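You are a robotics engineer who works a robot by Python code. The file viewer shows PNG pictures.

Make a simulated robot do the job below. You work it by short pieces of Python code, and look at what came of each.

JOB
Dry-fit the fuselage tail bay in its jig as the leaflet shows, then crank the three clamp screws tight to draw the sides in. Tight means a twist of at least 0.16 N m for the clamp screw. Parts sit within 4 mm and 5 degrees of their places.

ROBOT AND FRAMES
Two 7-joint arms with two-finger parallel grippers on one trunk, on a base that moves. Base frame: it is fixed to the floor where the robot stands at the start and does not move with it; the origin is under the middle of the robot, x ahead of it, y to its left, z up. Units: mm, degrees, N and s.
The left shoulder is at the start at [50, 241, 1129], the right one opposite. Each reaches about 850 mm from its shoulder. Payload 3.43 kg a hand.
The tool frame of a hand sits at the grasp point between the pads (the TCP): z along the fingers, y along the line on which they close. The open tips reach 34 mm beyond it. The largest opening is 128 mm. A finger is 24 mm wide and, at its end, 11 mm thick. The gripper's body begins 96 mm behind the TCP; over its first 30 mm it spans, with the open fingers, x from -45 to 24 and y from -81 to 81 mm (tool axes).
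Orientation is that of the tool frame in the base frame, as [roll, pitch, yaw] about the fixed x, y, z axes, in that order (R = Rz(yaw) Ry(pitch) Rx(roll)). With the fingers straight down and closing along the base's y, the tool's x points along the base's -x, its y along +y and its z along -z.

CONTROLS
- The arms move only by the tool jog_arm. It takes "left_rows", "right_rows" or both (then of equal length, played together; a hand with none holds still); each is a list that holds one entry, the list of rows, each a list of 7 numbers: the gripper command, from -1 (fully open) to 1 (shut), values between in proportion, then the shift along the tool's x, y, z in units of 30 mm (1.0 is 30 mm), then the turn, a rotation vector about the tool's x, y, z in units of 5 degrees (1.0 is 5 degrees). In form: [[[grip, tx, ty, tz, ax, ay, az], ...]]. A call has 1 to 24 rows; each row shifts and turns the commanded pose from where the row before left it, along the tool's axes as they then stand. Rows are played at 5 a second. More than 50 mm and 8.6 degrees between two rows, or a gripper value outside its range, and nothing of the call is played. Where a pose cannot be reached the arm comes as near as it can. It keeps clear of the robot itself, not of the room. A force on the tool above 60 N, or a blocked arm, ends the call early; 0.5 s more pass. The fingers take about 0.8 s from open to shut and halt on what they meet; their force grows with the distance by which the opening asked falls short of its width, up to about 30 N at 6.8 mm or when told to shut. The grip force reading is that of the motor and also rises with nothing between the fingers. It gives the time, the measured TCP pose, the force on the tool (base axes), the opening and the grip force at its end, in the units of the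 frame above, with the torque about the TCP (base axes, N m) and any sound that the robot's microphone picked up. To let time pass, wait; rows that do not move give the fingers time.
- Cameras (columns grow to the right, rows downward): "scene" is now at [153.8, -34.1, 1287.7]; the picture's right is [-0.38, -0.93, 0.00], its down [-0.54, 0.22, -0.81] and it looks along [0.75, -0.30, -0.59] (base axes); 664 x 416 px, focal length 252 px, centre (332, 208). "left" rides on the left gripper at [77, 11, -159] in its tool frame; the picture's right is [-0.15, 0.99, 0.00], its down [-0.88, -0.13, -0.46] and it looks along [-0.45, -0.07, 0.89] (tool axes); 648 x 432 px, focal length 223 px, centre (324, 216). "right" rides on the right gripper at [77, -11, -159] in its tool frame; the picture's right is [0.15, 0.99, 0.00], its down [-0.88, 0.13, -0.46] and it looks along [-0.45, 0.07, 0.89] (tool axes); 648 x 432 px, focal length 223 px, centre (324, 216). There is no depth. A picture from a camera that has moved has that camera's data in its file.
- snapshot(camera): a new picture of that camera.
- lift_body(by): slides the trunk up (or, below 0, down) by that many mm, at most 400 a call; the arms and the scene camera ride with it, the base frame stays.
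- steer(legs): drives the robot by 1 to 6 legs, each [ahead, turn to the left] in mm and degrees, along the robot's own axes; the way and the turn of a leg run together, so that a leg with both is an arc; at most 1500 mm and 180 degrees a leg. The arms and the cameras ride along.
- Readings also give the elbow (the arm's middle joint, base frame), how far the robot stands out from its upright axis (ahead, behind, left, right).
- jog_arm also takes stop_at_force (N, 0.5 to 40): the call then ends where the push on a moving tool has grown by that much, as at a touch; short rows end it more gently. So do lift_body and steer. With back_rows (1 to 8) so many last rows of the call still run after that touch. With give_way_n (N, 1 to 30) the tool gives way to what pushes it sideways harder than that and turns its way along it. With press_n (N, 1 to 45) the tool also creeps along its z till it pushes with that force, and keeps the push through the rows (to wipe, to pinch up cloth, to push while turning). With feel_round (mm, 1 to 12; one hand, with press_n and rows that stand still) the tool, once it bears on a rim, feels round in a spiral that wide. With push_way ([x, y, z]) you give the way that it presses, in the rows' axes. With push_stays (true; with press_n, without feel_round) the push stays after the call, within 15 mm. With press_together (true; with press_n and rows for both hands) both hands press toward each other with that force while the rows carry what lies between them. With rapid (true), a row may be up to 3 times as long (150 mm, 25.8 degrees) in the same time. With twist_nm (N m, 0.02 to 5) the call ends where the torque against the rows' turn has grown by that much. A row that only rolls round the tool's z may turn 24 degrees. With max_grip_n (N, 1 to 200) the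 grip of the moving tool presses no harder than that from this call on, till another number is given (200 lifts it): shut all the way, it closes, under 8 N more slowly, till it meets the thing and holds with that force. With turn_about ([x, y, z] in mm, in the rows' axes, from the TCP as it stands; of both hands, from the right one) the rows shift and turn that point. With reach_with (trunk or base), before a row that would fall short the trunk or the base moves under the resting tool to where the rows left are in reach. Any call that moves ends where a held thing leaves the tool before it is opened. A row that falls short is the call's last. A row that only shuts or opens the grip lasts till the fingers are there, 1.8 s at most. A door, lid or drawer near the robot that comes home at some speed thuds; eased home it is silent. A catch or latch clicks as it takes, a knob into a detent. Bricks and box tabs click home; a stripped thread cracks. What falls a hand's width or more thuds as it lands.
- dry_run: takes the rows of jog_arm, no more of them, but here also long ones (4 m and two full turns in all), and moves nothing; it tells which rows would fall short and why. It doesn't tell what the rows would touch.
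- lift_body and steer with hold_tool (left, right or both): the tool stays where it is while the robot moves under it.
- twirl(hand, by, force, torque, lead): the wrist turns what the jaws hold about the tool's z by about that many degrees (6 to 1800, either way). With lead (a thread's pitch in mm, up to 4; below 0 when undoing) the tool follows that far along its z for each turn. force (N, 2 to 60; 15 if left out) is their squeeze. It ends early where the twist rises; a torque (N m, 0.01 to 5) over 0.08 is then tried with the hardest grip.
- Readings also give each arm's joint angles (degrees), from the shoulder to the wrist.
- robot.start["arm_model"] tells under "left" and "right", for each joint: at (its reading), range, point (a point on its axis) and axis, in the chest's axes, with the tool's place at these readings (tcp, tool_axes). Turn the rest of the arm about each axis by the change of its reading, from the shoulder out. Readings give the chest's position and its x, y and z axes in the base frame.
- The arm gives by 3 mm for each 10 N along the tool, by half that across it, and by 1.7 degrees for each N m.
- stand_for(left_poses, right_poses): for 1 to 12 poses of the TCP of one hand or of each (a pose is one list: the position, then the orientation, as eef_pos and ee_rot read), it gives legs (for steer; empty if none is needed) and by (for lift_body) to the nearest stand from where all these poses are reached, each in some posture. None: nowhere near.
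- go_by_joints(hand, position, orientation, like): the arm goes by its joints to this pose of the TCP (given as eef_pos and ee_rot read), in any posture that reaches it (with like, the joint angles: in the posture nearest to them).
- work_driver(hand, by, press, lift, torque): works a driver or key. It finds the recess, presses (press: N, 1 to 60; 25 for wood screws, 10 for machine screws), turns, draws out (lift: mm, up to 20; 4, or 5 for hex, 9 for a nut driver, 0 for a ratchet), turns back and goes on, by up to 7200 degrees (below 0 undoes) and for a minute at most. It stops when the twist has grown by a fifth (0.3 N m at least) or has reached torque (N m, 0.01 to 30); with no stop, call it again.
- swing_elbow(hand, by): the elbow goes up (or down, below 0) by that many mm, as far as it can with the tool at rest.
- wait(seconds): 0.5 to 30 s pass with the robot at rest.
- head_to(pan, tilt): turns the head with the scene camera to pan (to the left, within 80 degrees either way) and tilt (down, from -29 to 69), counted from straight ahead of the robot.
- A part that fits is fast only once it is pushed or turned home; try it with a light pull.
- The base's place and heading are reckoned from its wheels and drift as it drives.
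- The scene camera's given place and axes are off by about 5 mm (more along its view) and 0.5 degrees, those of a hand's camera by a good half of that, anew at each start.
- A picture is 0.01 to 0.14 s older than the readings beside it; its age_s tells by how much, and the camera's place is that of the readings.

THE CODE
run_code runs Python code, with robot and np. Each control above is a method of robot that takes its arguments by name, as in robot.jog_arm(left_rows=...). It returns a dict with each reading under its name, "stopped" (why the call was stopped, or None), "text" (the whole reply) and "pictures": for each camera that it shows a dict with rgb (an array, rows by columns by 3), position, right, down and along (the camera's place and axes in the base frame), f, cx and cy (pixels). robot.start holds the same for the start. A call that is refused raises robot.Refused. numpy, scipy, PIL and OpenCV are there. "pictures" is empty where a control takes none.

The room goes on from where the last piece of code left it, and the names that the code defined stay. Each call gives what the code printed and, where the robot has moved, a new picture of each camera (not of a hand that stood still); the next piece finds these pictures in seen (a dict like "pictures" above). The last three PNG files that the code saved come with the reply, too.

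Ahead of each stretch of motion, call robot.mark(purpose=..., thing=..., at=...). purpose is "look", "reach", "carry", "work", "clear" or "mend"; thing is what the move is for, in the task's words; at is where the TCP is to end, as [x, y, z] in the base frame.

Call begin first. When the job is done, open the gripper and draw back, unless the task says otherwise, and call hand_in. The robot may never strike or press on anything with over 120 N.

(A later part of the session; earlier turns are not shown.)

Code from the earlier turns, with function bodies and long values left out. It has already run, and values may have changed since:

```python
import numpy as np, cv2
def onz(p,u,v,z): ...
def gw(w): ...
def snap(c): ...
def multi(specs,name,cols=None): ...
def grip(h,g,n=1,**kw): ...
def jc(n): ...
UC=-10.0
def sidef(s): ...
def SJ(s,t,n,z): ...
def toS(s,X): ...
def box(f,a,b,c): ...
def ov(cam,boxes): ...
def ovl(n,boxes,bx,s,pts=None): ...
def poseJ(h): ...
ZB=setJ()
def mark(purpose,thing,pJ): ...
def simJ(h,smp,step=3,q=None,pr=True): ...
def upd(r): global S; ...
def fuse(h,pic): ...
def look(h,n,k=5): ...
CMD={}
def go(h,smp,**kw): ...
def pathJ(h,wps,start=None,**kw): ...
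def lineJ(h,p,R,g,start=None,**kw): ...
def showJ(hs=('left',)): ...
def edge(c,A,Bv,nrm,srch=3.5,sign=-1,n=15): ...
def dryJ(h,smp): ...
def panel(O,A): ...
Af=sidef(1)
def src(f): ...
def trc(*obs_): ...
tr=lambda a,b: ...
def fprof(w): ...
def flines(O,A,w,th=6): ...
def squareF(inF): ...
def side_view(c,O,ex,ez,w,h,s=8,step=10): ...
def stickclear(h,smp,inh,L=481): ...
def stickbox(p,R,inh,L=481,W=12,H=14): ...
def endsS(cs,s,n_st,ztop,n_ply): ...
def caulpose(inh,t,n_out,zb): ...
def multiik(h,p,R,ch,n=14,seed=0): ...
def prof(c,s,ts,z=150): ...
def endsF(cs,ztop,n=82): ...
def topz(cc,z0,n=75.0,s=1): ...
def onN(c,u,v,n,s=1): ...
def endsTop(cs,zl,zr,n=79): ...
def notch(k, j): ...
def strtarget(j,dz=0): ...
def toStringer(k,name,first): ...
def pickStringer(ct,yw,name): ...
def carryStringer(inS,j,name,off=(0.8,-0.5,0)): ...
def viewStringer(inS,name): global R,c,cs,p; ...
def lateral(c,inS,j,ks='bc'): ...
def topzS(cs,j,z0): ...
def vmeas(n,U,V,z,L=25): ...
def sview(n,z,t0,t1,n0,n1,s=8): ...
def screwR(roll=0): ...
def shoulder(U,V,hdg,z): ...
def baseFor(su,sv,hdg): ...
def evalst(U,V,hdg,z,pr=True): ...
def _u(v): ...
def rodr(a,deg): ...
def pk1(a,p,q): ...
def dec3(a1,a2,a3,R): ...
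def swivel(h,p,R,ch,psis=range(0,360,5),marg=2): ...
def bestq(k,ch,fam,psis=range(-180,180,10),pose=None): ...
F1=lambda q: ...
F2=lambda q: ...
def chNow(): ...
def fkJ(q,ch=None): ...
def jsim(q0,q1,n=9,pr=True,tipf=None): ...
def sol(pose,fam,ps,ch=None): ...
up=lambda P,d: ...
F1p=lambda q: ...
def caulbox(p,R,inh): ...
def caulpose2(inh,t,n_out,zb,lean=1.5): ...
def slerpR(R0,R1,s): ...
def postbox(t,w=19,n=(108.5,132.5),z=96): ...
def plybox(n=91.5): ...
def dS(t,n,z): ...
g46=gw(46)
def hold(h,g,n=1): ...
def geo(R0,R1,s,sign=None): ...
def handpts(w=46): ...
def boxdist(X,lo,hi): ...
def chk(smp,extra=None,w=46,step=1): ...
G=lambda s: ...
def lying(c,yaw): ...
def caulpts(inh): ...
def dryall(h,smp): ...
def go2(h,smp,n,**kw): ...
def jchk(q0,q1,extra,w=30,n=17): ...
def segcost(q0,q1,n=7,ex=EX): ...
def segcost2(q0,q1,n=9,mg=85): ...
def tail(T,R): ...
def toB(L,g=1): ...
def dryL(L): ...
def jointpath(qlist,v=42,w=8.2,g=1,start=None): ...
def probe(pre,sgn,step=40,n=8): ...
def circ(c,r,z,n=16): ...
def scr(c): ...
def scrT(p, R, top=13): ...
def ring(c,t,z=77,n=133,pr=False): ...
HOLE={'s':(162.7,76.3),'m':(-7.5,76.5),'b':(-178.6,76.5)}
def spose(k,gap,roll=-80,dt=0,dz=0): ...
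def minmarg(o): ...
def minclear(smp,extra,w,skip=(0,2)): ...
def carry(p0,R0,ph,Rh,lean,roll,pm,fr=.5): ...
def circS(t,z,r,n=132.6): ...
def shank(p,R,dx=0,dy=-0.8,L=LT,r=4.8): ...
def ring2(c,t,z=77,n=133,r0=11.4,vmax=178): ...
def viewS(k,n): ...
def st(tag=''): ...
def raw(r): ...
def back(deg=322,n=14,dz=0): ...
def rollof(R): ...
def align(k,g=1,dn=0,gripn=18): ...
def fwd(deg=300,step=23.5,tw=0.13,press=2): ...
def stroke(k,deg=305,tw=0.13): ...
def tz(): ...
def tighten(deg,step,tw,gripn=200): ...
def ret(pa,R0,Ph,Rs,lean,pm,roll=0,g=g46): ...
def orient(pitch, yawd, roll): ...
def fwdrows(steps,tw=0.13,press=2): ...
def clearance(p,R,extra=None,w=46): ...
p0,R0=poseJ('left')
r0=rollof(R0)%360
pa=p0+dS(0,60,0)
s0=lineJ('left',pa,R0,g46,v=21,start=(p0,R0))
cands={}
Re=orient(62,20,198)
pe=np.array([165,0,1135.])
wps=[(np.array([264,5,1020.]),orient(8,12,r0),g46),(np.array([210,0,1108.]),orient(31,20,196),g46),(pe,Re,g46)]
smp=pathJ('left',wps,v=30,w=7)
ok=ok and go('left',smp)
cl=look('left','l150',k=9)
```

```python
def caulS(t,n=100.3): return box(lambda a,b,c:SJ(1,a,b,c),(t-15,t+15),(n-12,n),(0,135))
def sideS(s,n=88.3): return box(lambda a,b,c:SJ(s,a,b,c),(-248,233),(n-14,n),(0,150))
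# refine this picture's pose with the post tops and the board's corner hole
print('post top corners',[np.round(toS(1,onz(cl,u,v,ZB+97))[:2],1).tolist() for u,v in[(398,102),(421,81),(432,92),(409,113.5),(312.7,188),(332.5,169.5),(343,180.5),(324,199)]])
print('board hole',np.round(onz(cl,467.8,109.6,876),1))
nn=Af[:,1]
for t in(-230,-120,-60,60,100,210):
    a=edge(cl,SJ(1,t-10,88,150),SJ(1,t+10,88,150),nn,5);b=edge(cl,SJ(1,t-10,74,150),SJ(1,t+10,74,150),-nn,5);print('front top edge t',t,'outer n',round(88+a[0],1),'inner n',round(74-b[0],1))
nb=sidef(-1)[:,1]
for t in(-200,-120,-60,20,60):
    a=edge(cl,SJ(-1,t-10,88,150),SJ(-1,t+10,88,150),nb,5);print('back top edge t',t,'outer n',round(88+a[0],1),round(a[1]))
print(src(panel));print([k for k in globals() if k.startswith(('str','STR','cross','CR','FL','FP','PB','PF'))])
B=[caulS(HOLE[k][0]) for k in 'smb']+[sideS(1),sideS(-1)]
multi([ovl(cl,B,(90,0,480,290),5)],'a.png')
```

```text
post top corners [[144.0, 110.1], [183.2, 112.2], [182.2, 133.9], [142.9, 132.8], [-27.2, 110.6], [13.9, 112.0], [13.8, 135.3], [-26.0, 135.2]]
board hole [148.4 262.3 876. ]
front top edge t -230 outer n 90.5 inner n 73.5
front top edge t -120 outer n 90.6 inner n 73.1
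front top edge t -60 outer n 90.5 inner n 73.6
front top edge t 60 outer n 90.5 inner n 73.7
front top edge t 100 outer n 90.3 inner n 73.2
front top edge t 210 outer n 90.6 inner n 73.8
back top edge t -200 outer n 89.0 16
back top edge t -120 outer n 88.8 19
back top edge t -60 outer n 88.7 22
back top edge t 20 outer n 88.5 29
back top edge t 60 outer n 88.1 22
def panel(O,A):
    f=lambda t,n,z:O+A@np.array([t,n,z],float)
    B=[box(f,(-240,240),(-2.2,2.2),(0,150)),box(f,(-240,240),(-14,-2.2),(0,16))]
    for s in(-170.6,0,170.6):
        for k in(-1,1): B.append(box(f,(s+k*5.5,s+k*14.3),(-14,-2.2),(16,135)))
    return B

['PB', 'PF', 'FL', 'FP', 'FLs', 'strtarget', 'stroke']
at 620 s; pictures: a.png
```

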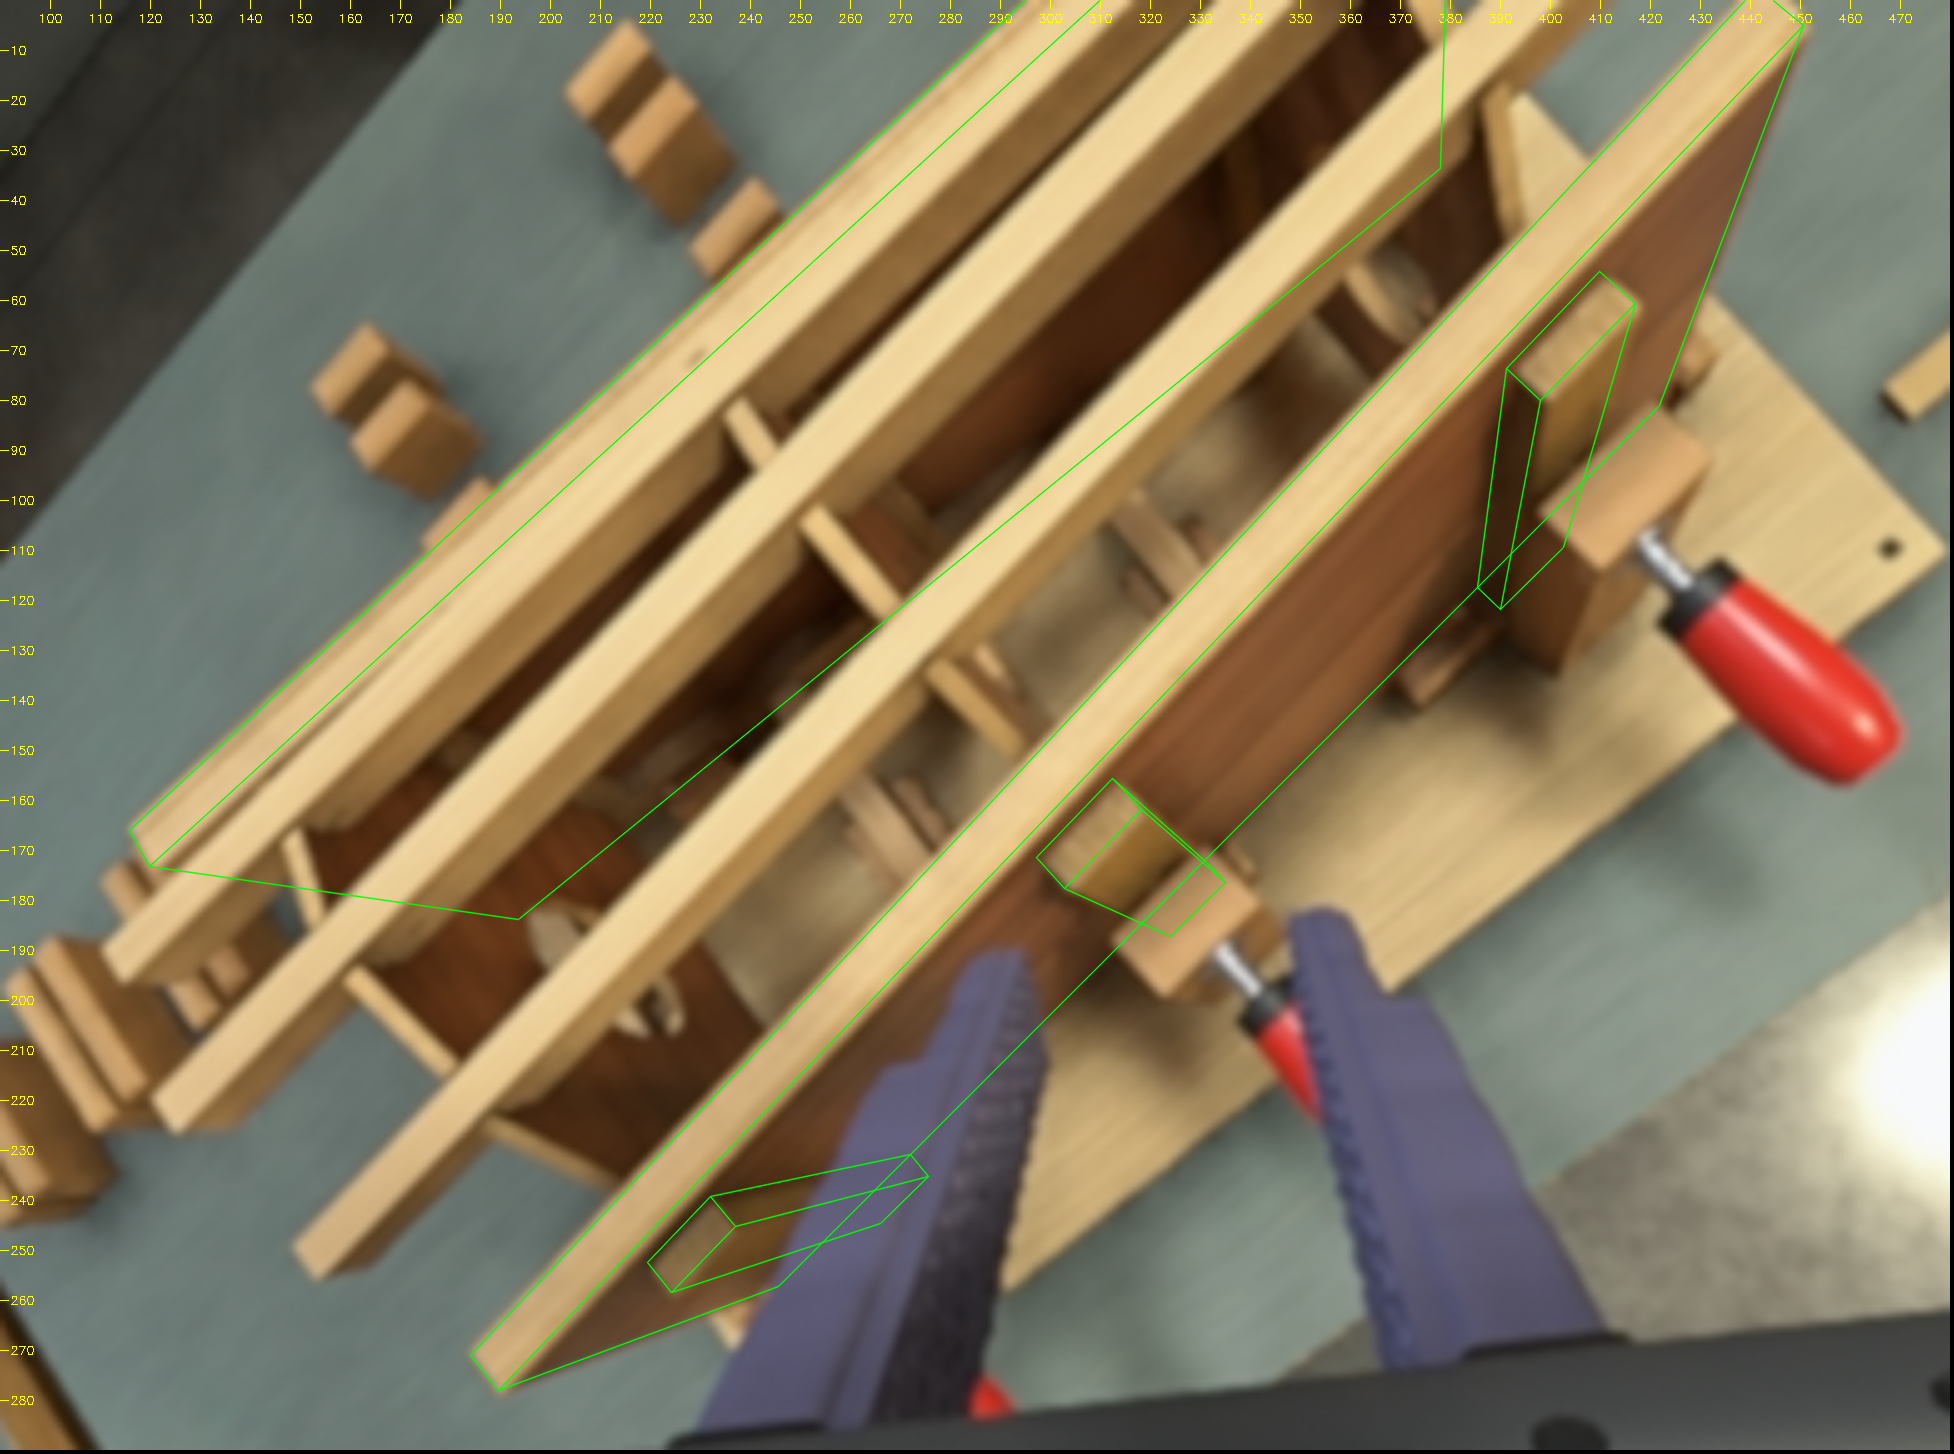

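```python
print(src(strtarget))
XB=[box(lambda u,v,z:np.array([UC+u,v,ZB+z]),(-60,60),(v-7,v+7),(0,14)) for v in(-218.2,-75.3,75.3,218.2)]
c9=jc('l149');s9=jc('s149')
multi([ovl(cl,XB,(170,30,400,230),5),(jc('l143'),(330,220,600,330),3.4,dict(lines=ov(jc('l143'),XB[:1])))],'a.png')
def strl(): 
    L=[]
    for (u0,u1,z) in ((-10,-10,1066),): L.append((np.array([u0,-240,z]),np.array([u1,240,z])))
    return L
multi([(jc('s110'),(245,145,435,255),5,{}),(s9,(245,145,435,255),5,{})],'b.png')
multi([(c9,(140,0,540,260),4.5,dict(lines=ov(c9,[sideS(1,89)]+[caulS(HOLE[k][0],101) for k in 'smb'])))],'c.png')
# stringer end heights from two views
print(trc((cl,(148.6,250)),(s9,(253.6,170.2))))
```

```text
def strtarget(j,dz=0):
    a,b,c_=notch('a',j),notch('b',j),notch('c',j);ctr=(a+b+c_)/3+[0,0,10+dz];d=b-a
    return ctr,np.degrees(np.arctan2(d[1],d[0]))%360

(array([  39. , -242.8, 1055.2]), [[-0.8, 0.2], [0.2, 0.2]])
at 620 s; pictures: b.png, c.png
```

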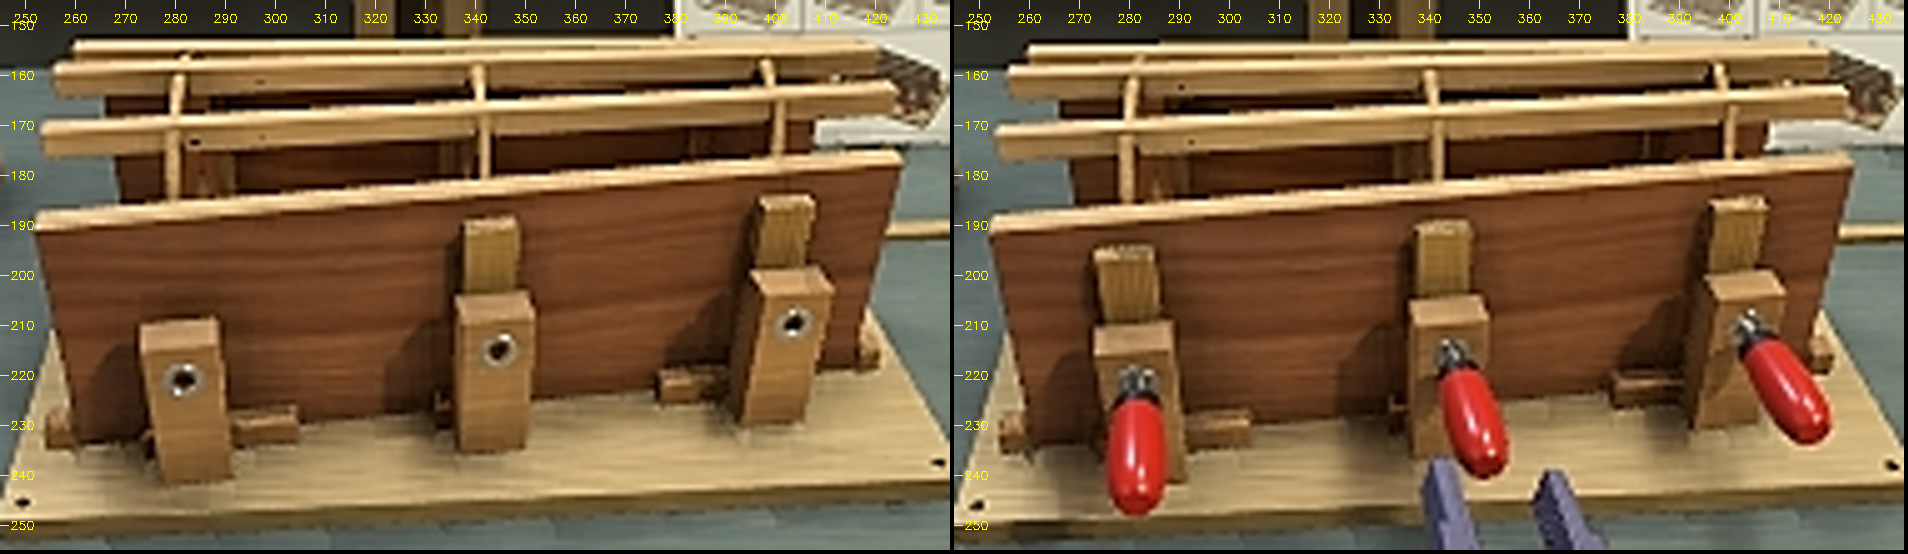

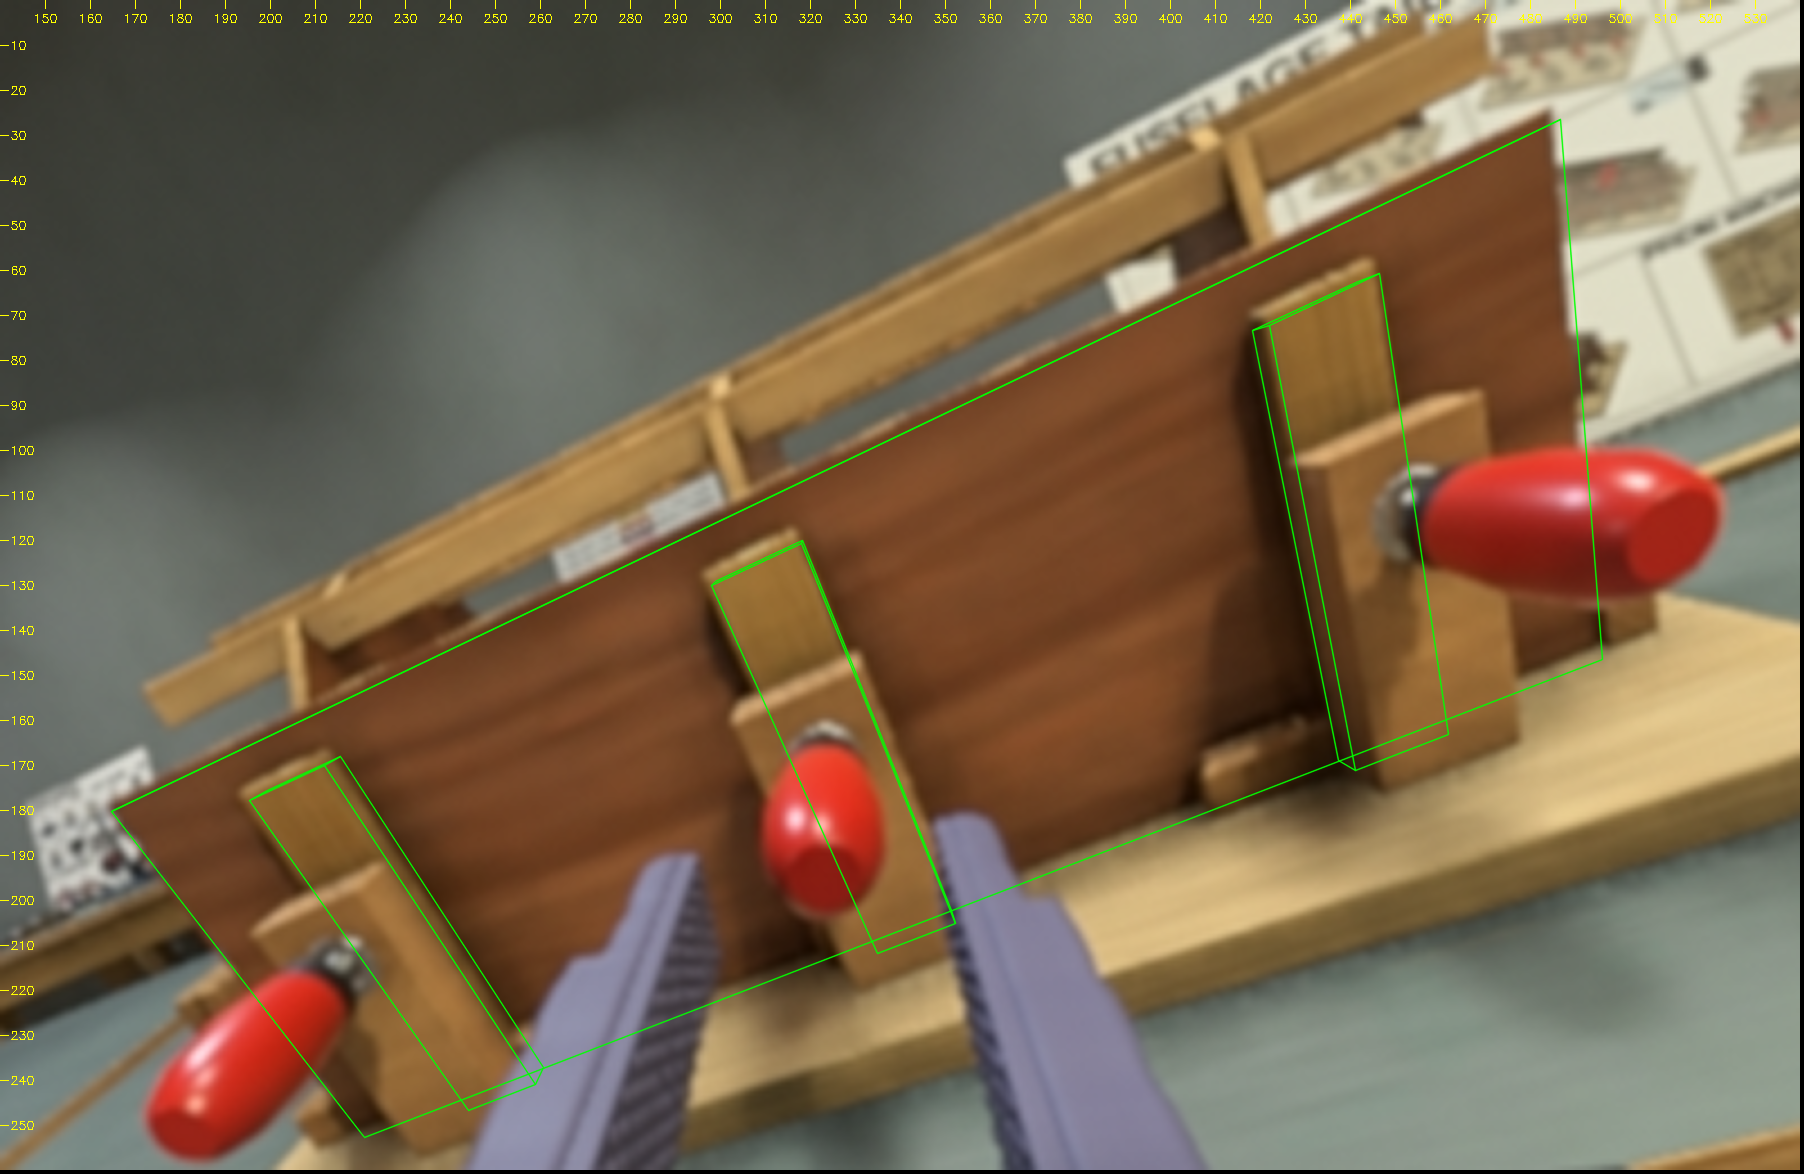

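```python
up_=np.array([0,0,1.])
def ez(c,t0,t1,n,z,sign=0,s=5): 
    e=edge(c,SJ(1,t0,n,z),SJ(1,t1,n,z),up_,s,sign=sign);return round(z+e[0],1)
for nm in('l131','l148','l149'):
    c=jc(nm)
    print(nm,'post bottoms',[ez(c,HOLE[k][0]-10,HOLE[k][0]+10,132.4,0,-1) for k in 'sb'],'post tops',[ez(c,HOLE[k][0]-10,HOLE[k][0]+10,132.4,97,1) for k in 'smb'],
      'ply bottom',[ez(c,a,a+15,89,0,-1) for a in(70,85,-100)],'ply top',[ez(c,a,a+15,89,150,1) for a in(200,80,-100,-235)],'caul tops',[ez(c,HOLE[k][0]-9,HOLE[k][0]+9,101,135,-1) for k in 'smb'])
multi([ovl(cl,XB,(170,30,400,230),4.5),(jc('l141'),(340,230,648,350),3,dict(lines=ov(jc('l141'),XB[:1])))],'d.png')
```

```text
l131 post bottoms [1.6, 1.3] post tops [98.8, 98.8, 98.6] ply bottom [2.0, 2.2, 1.6] ply top [152.3, 152.7, 151.7, 152.0] caul tops [139.0, 138.9, 138.5]
l148 post bottoms [1.8, 1.7] post tops [99.1, 98.9, 98.6] ply bottom [2.5, 2.3, -2.6] ply top [152.6, 151.8, 151.5, 151.6] caul tops [139.3, 139.1, 139.0]
l149 post bottoms [2.8, 2.4] post tops [99.9, 99.7, 99.4] ply bottom [3.3, 3.4, 0.1] ply top [153.3, 152.5, 152.0, 152.5] caul tops [140.0, 139.9, 139.8]
at 620 s; pictures: d.png
```

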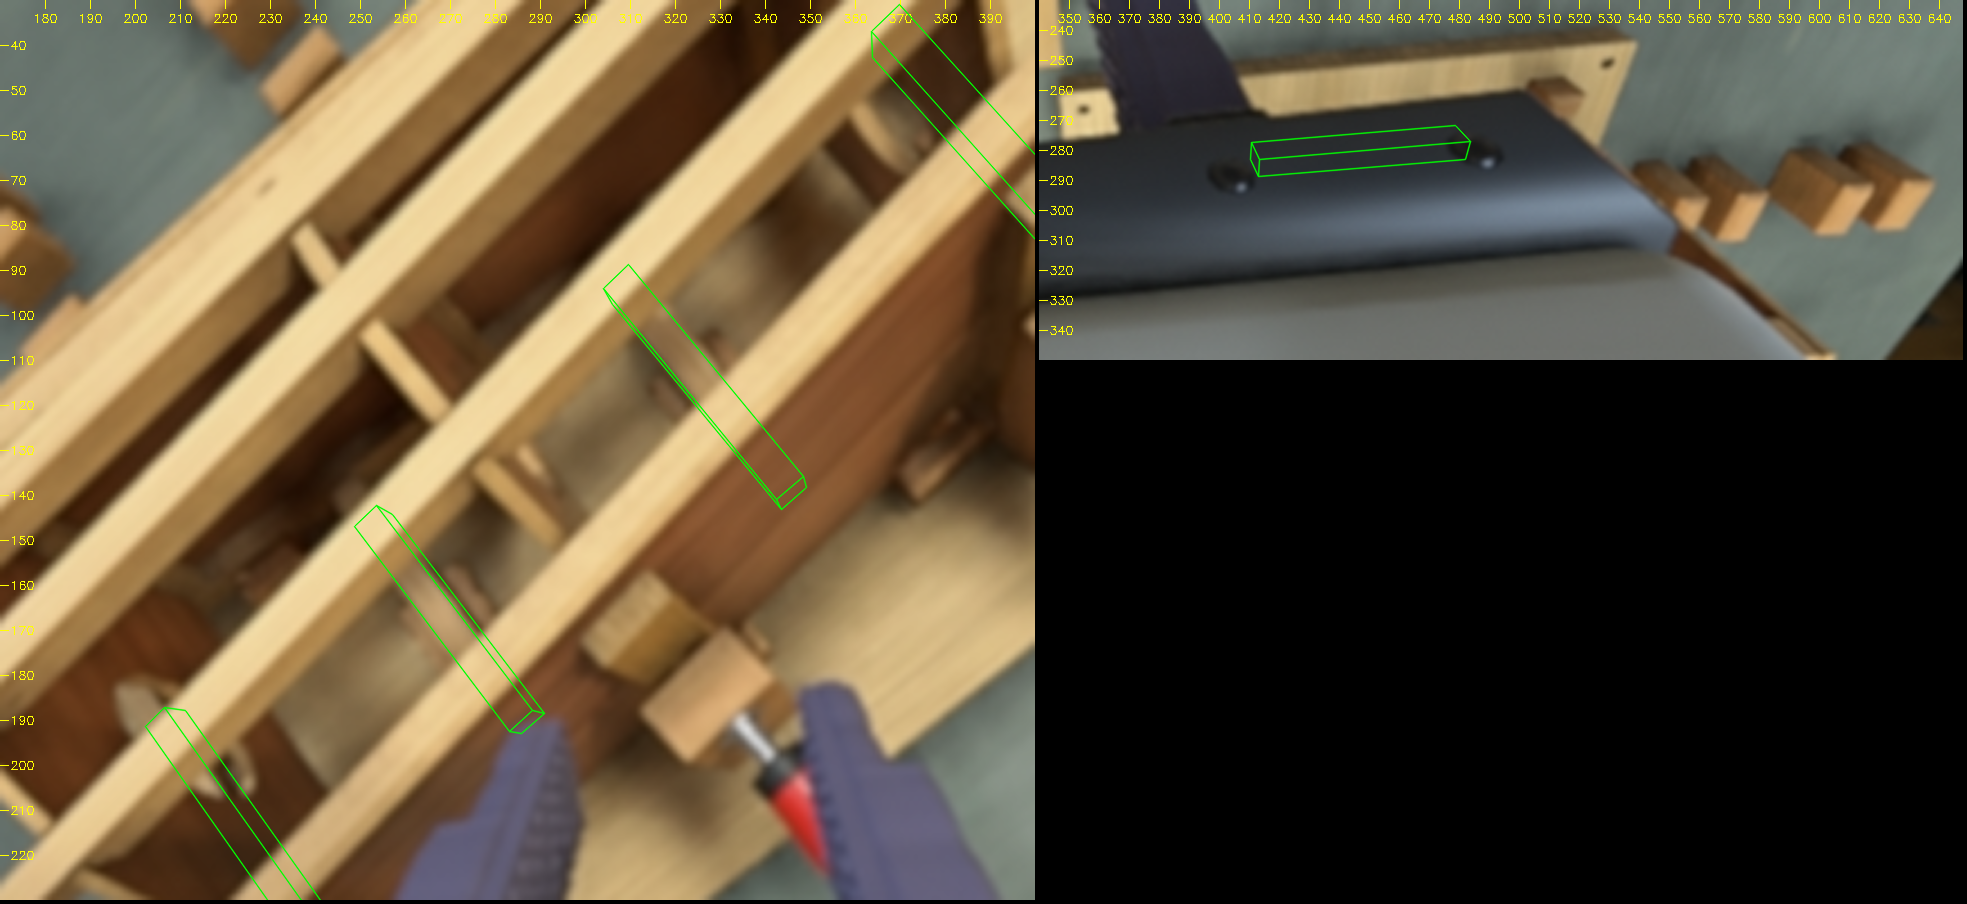

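```python
pe=np.array([245,-70,1160.]);Re=orient(52,30,200)
smp=pathJ('left',[(pe,Re,gw(80))],v=26,w=6);print(dryJ('left',smp));o=simJ('left',smp,step=2);chk(smp,None,80)
if 'every row' in dryJ('left',smp):
    mark('clear','fuselage tail bay',pe);go('left',smp)
showJ(('left','right'))
cs=look('scene','s151');cl=look('left','l151')
multi([(cs,(120,90,540,290),4,{})],'a.png');multi([(cl,(60,0,620,280),3.2,{})],'b.png')
```

```text
every row is in reach
0 [  73   39  -41   96   48 -113 -145] 0.0 tcp [ 174.   -7. 1138.] elb [ 329. -276. 1164.]
2 [  70   47  -39  110   53 -113 -144] 0.0 tcp [ 206.  -36. 1148.] elb [ 332. -318. 1162.]
4 [  66   54  -34  122   58 -112 -143] 0.0 tcp [ 238.  -64. 1158.] elb [ 341. -357. 1161.]
5 [  65   56  -33  125   59 -112 -143] 0.0 tcp [ 245.  -70. 1160.] elb [ 343. -366. 1161.]
0 [ 174   -7 1138] string 95 | 1 [ 190  -22 1143] string 111 | 2 [ 206  -36 1148] side 123 | 3 [ 222  -50 1153] side 136 | 4 [ 238  -64 1158] side 149 | 5 [ 245  -70 1160] side 155 | 
 dev left [ 0.03  0.73 -1.63] [0.04 0.38 0.01]
t 621.6 stopped: 
  left J [ 245.   -69.3 1158.4] [-164.7  -35.6  130. ] F [-0.8 -0.1  0.1] T [-0.01, -0.0, -0.01] w 79.9 0.1 q [72, 61, -42, 125, 63, -106, -140] elb [ 347. -384. 1186.]
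  right J [ 760.4  342.5 1134.9] [-179.9  -11.9 -162.2] F [-0.3  0.3  0.2] T [0.01, -0.01, -0.02] w 20.3 0.0 q [110, 84, -79, 126, -67, 102, -9] elb [1078.  378. 1241.]
at 622 s; pictures: scene, left, a.png, b.png
```

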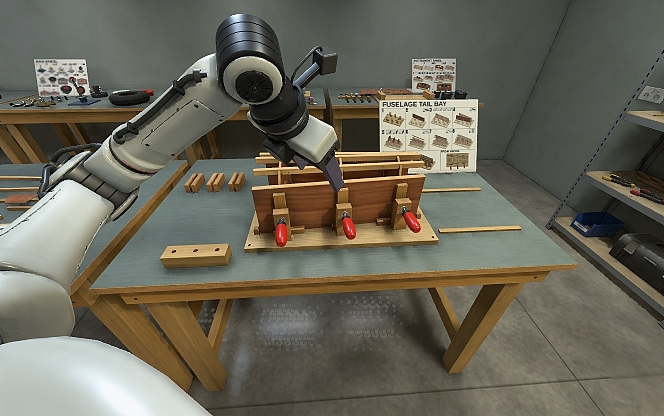

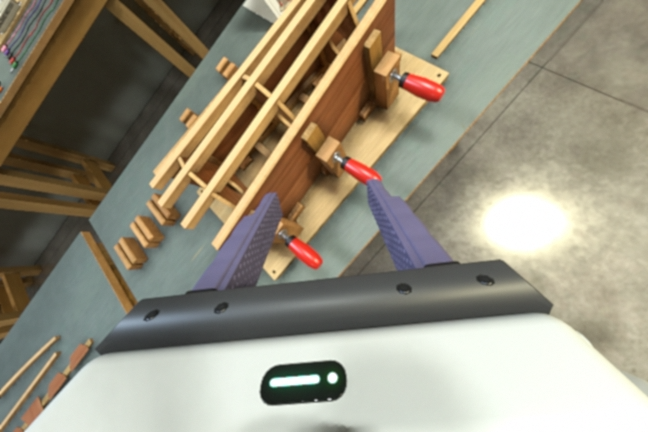

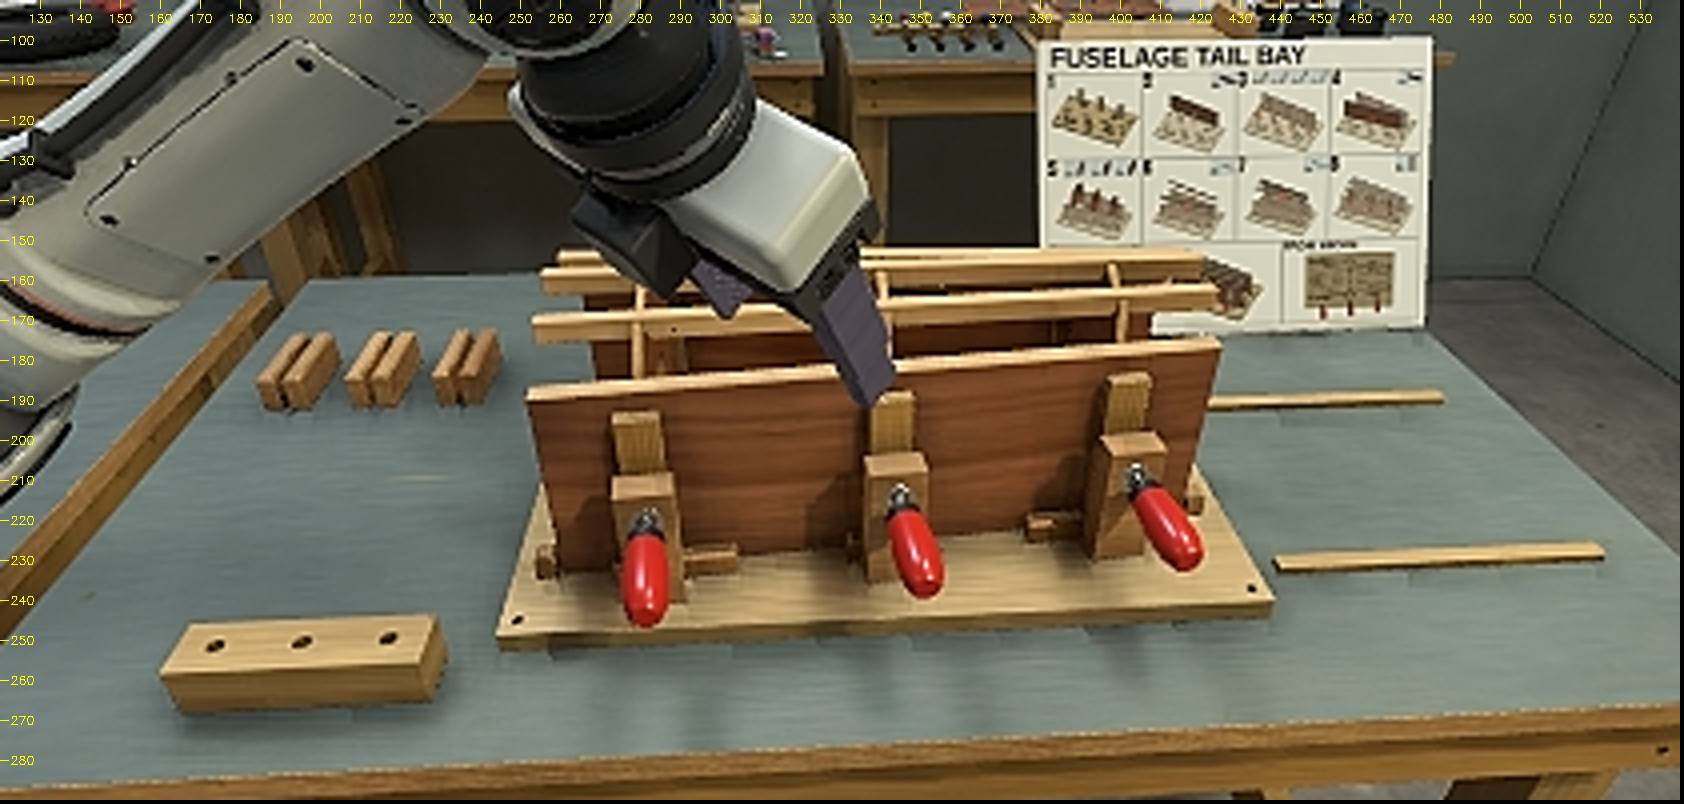

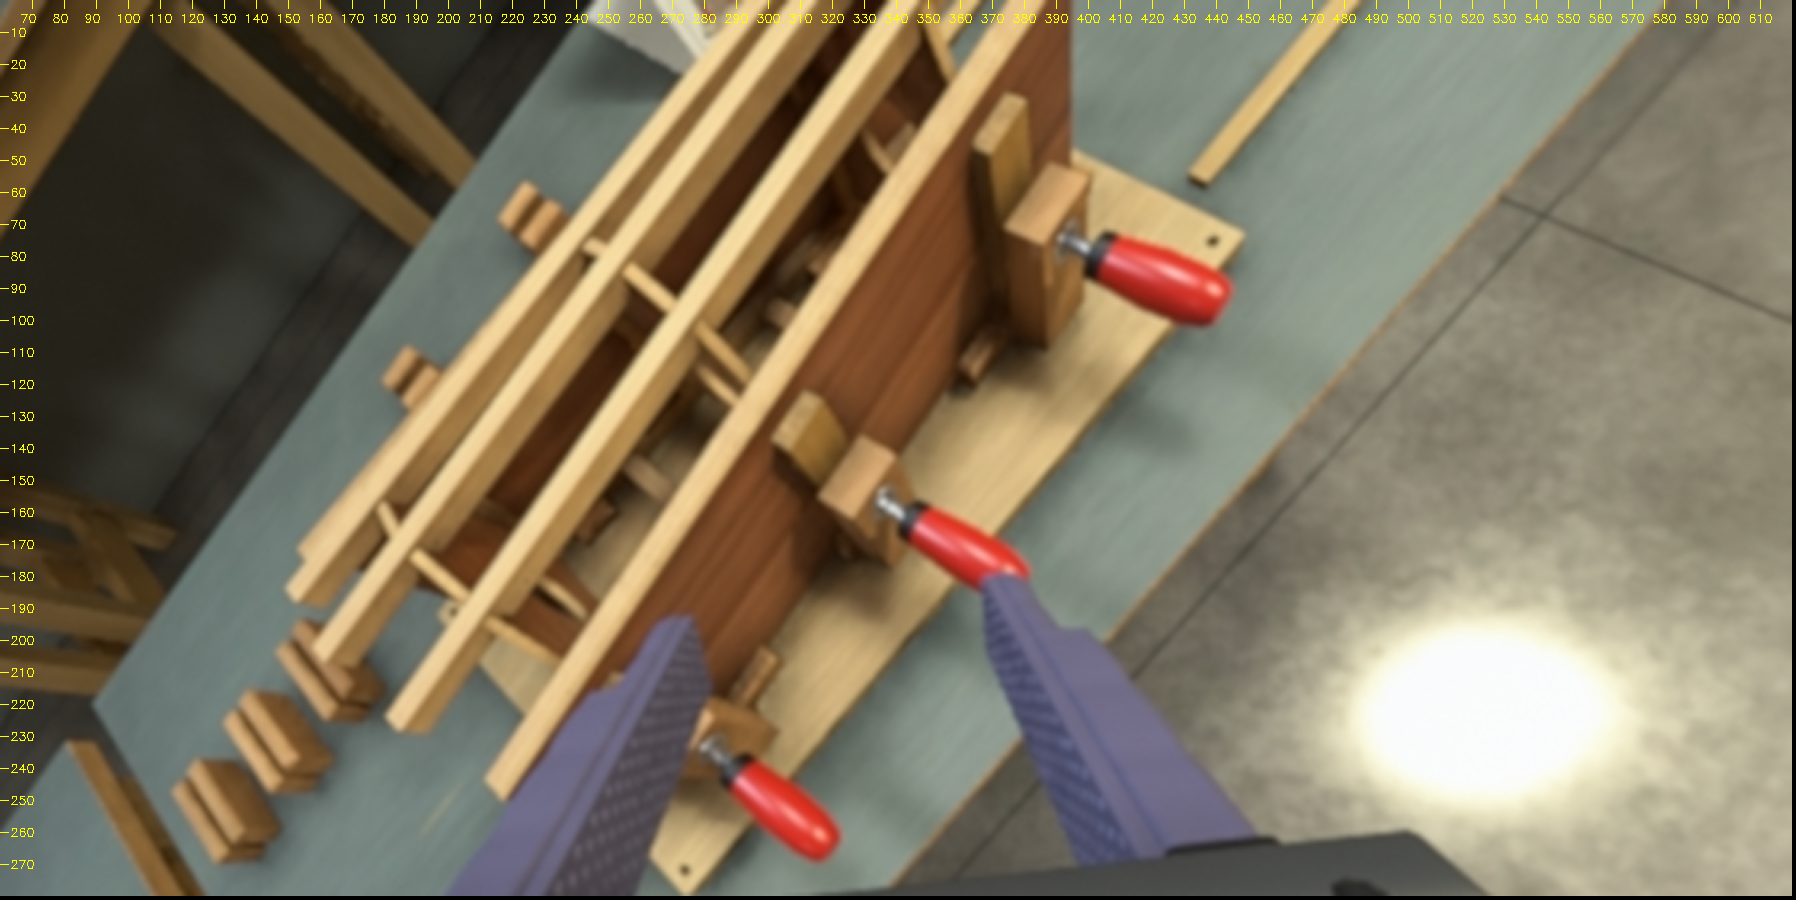

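Request:
hand_in()

```text
Handed in.
```

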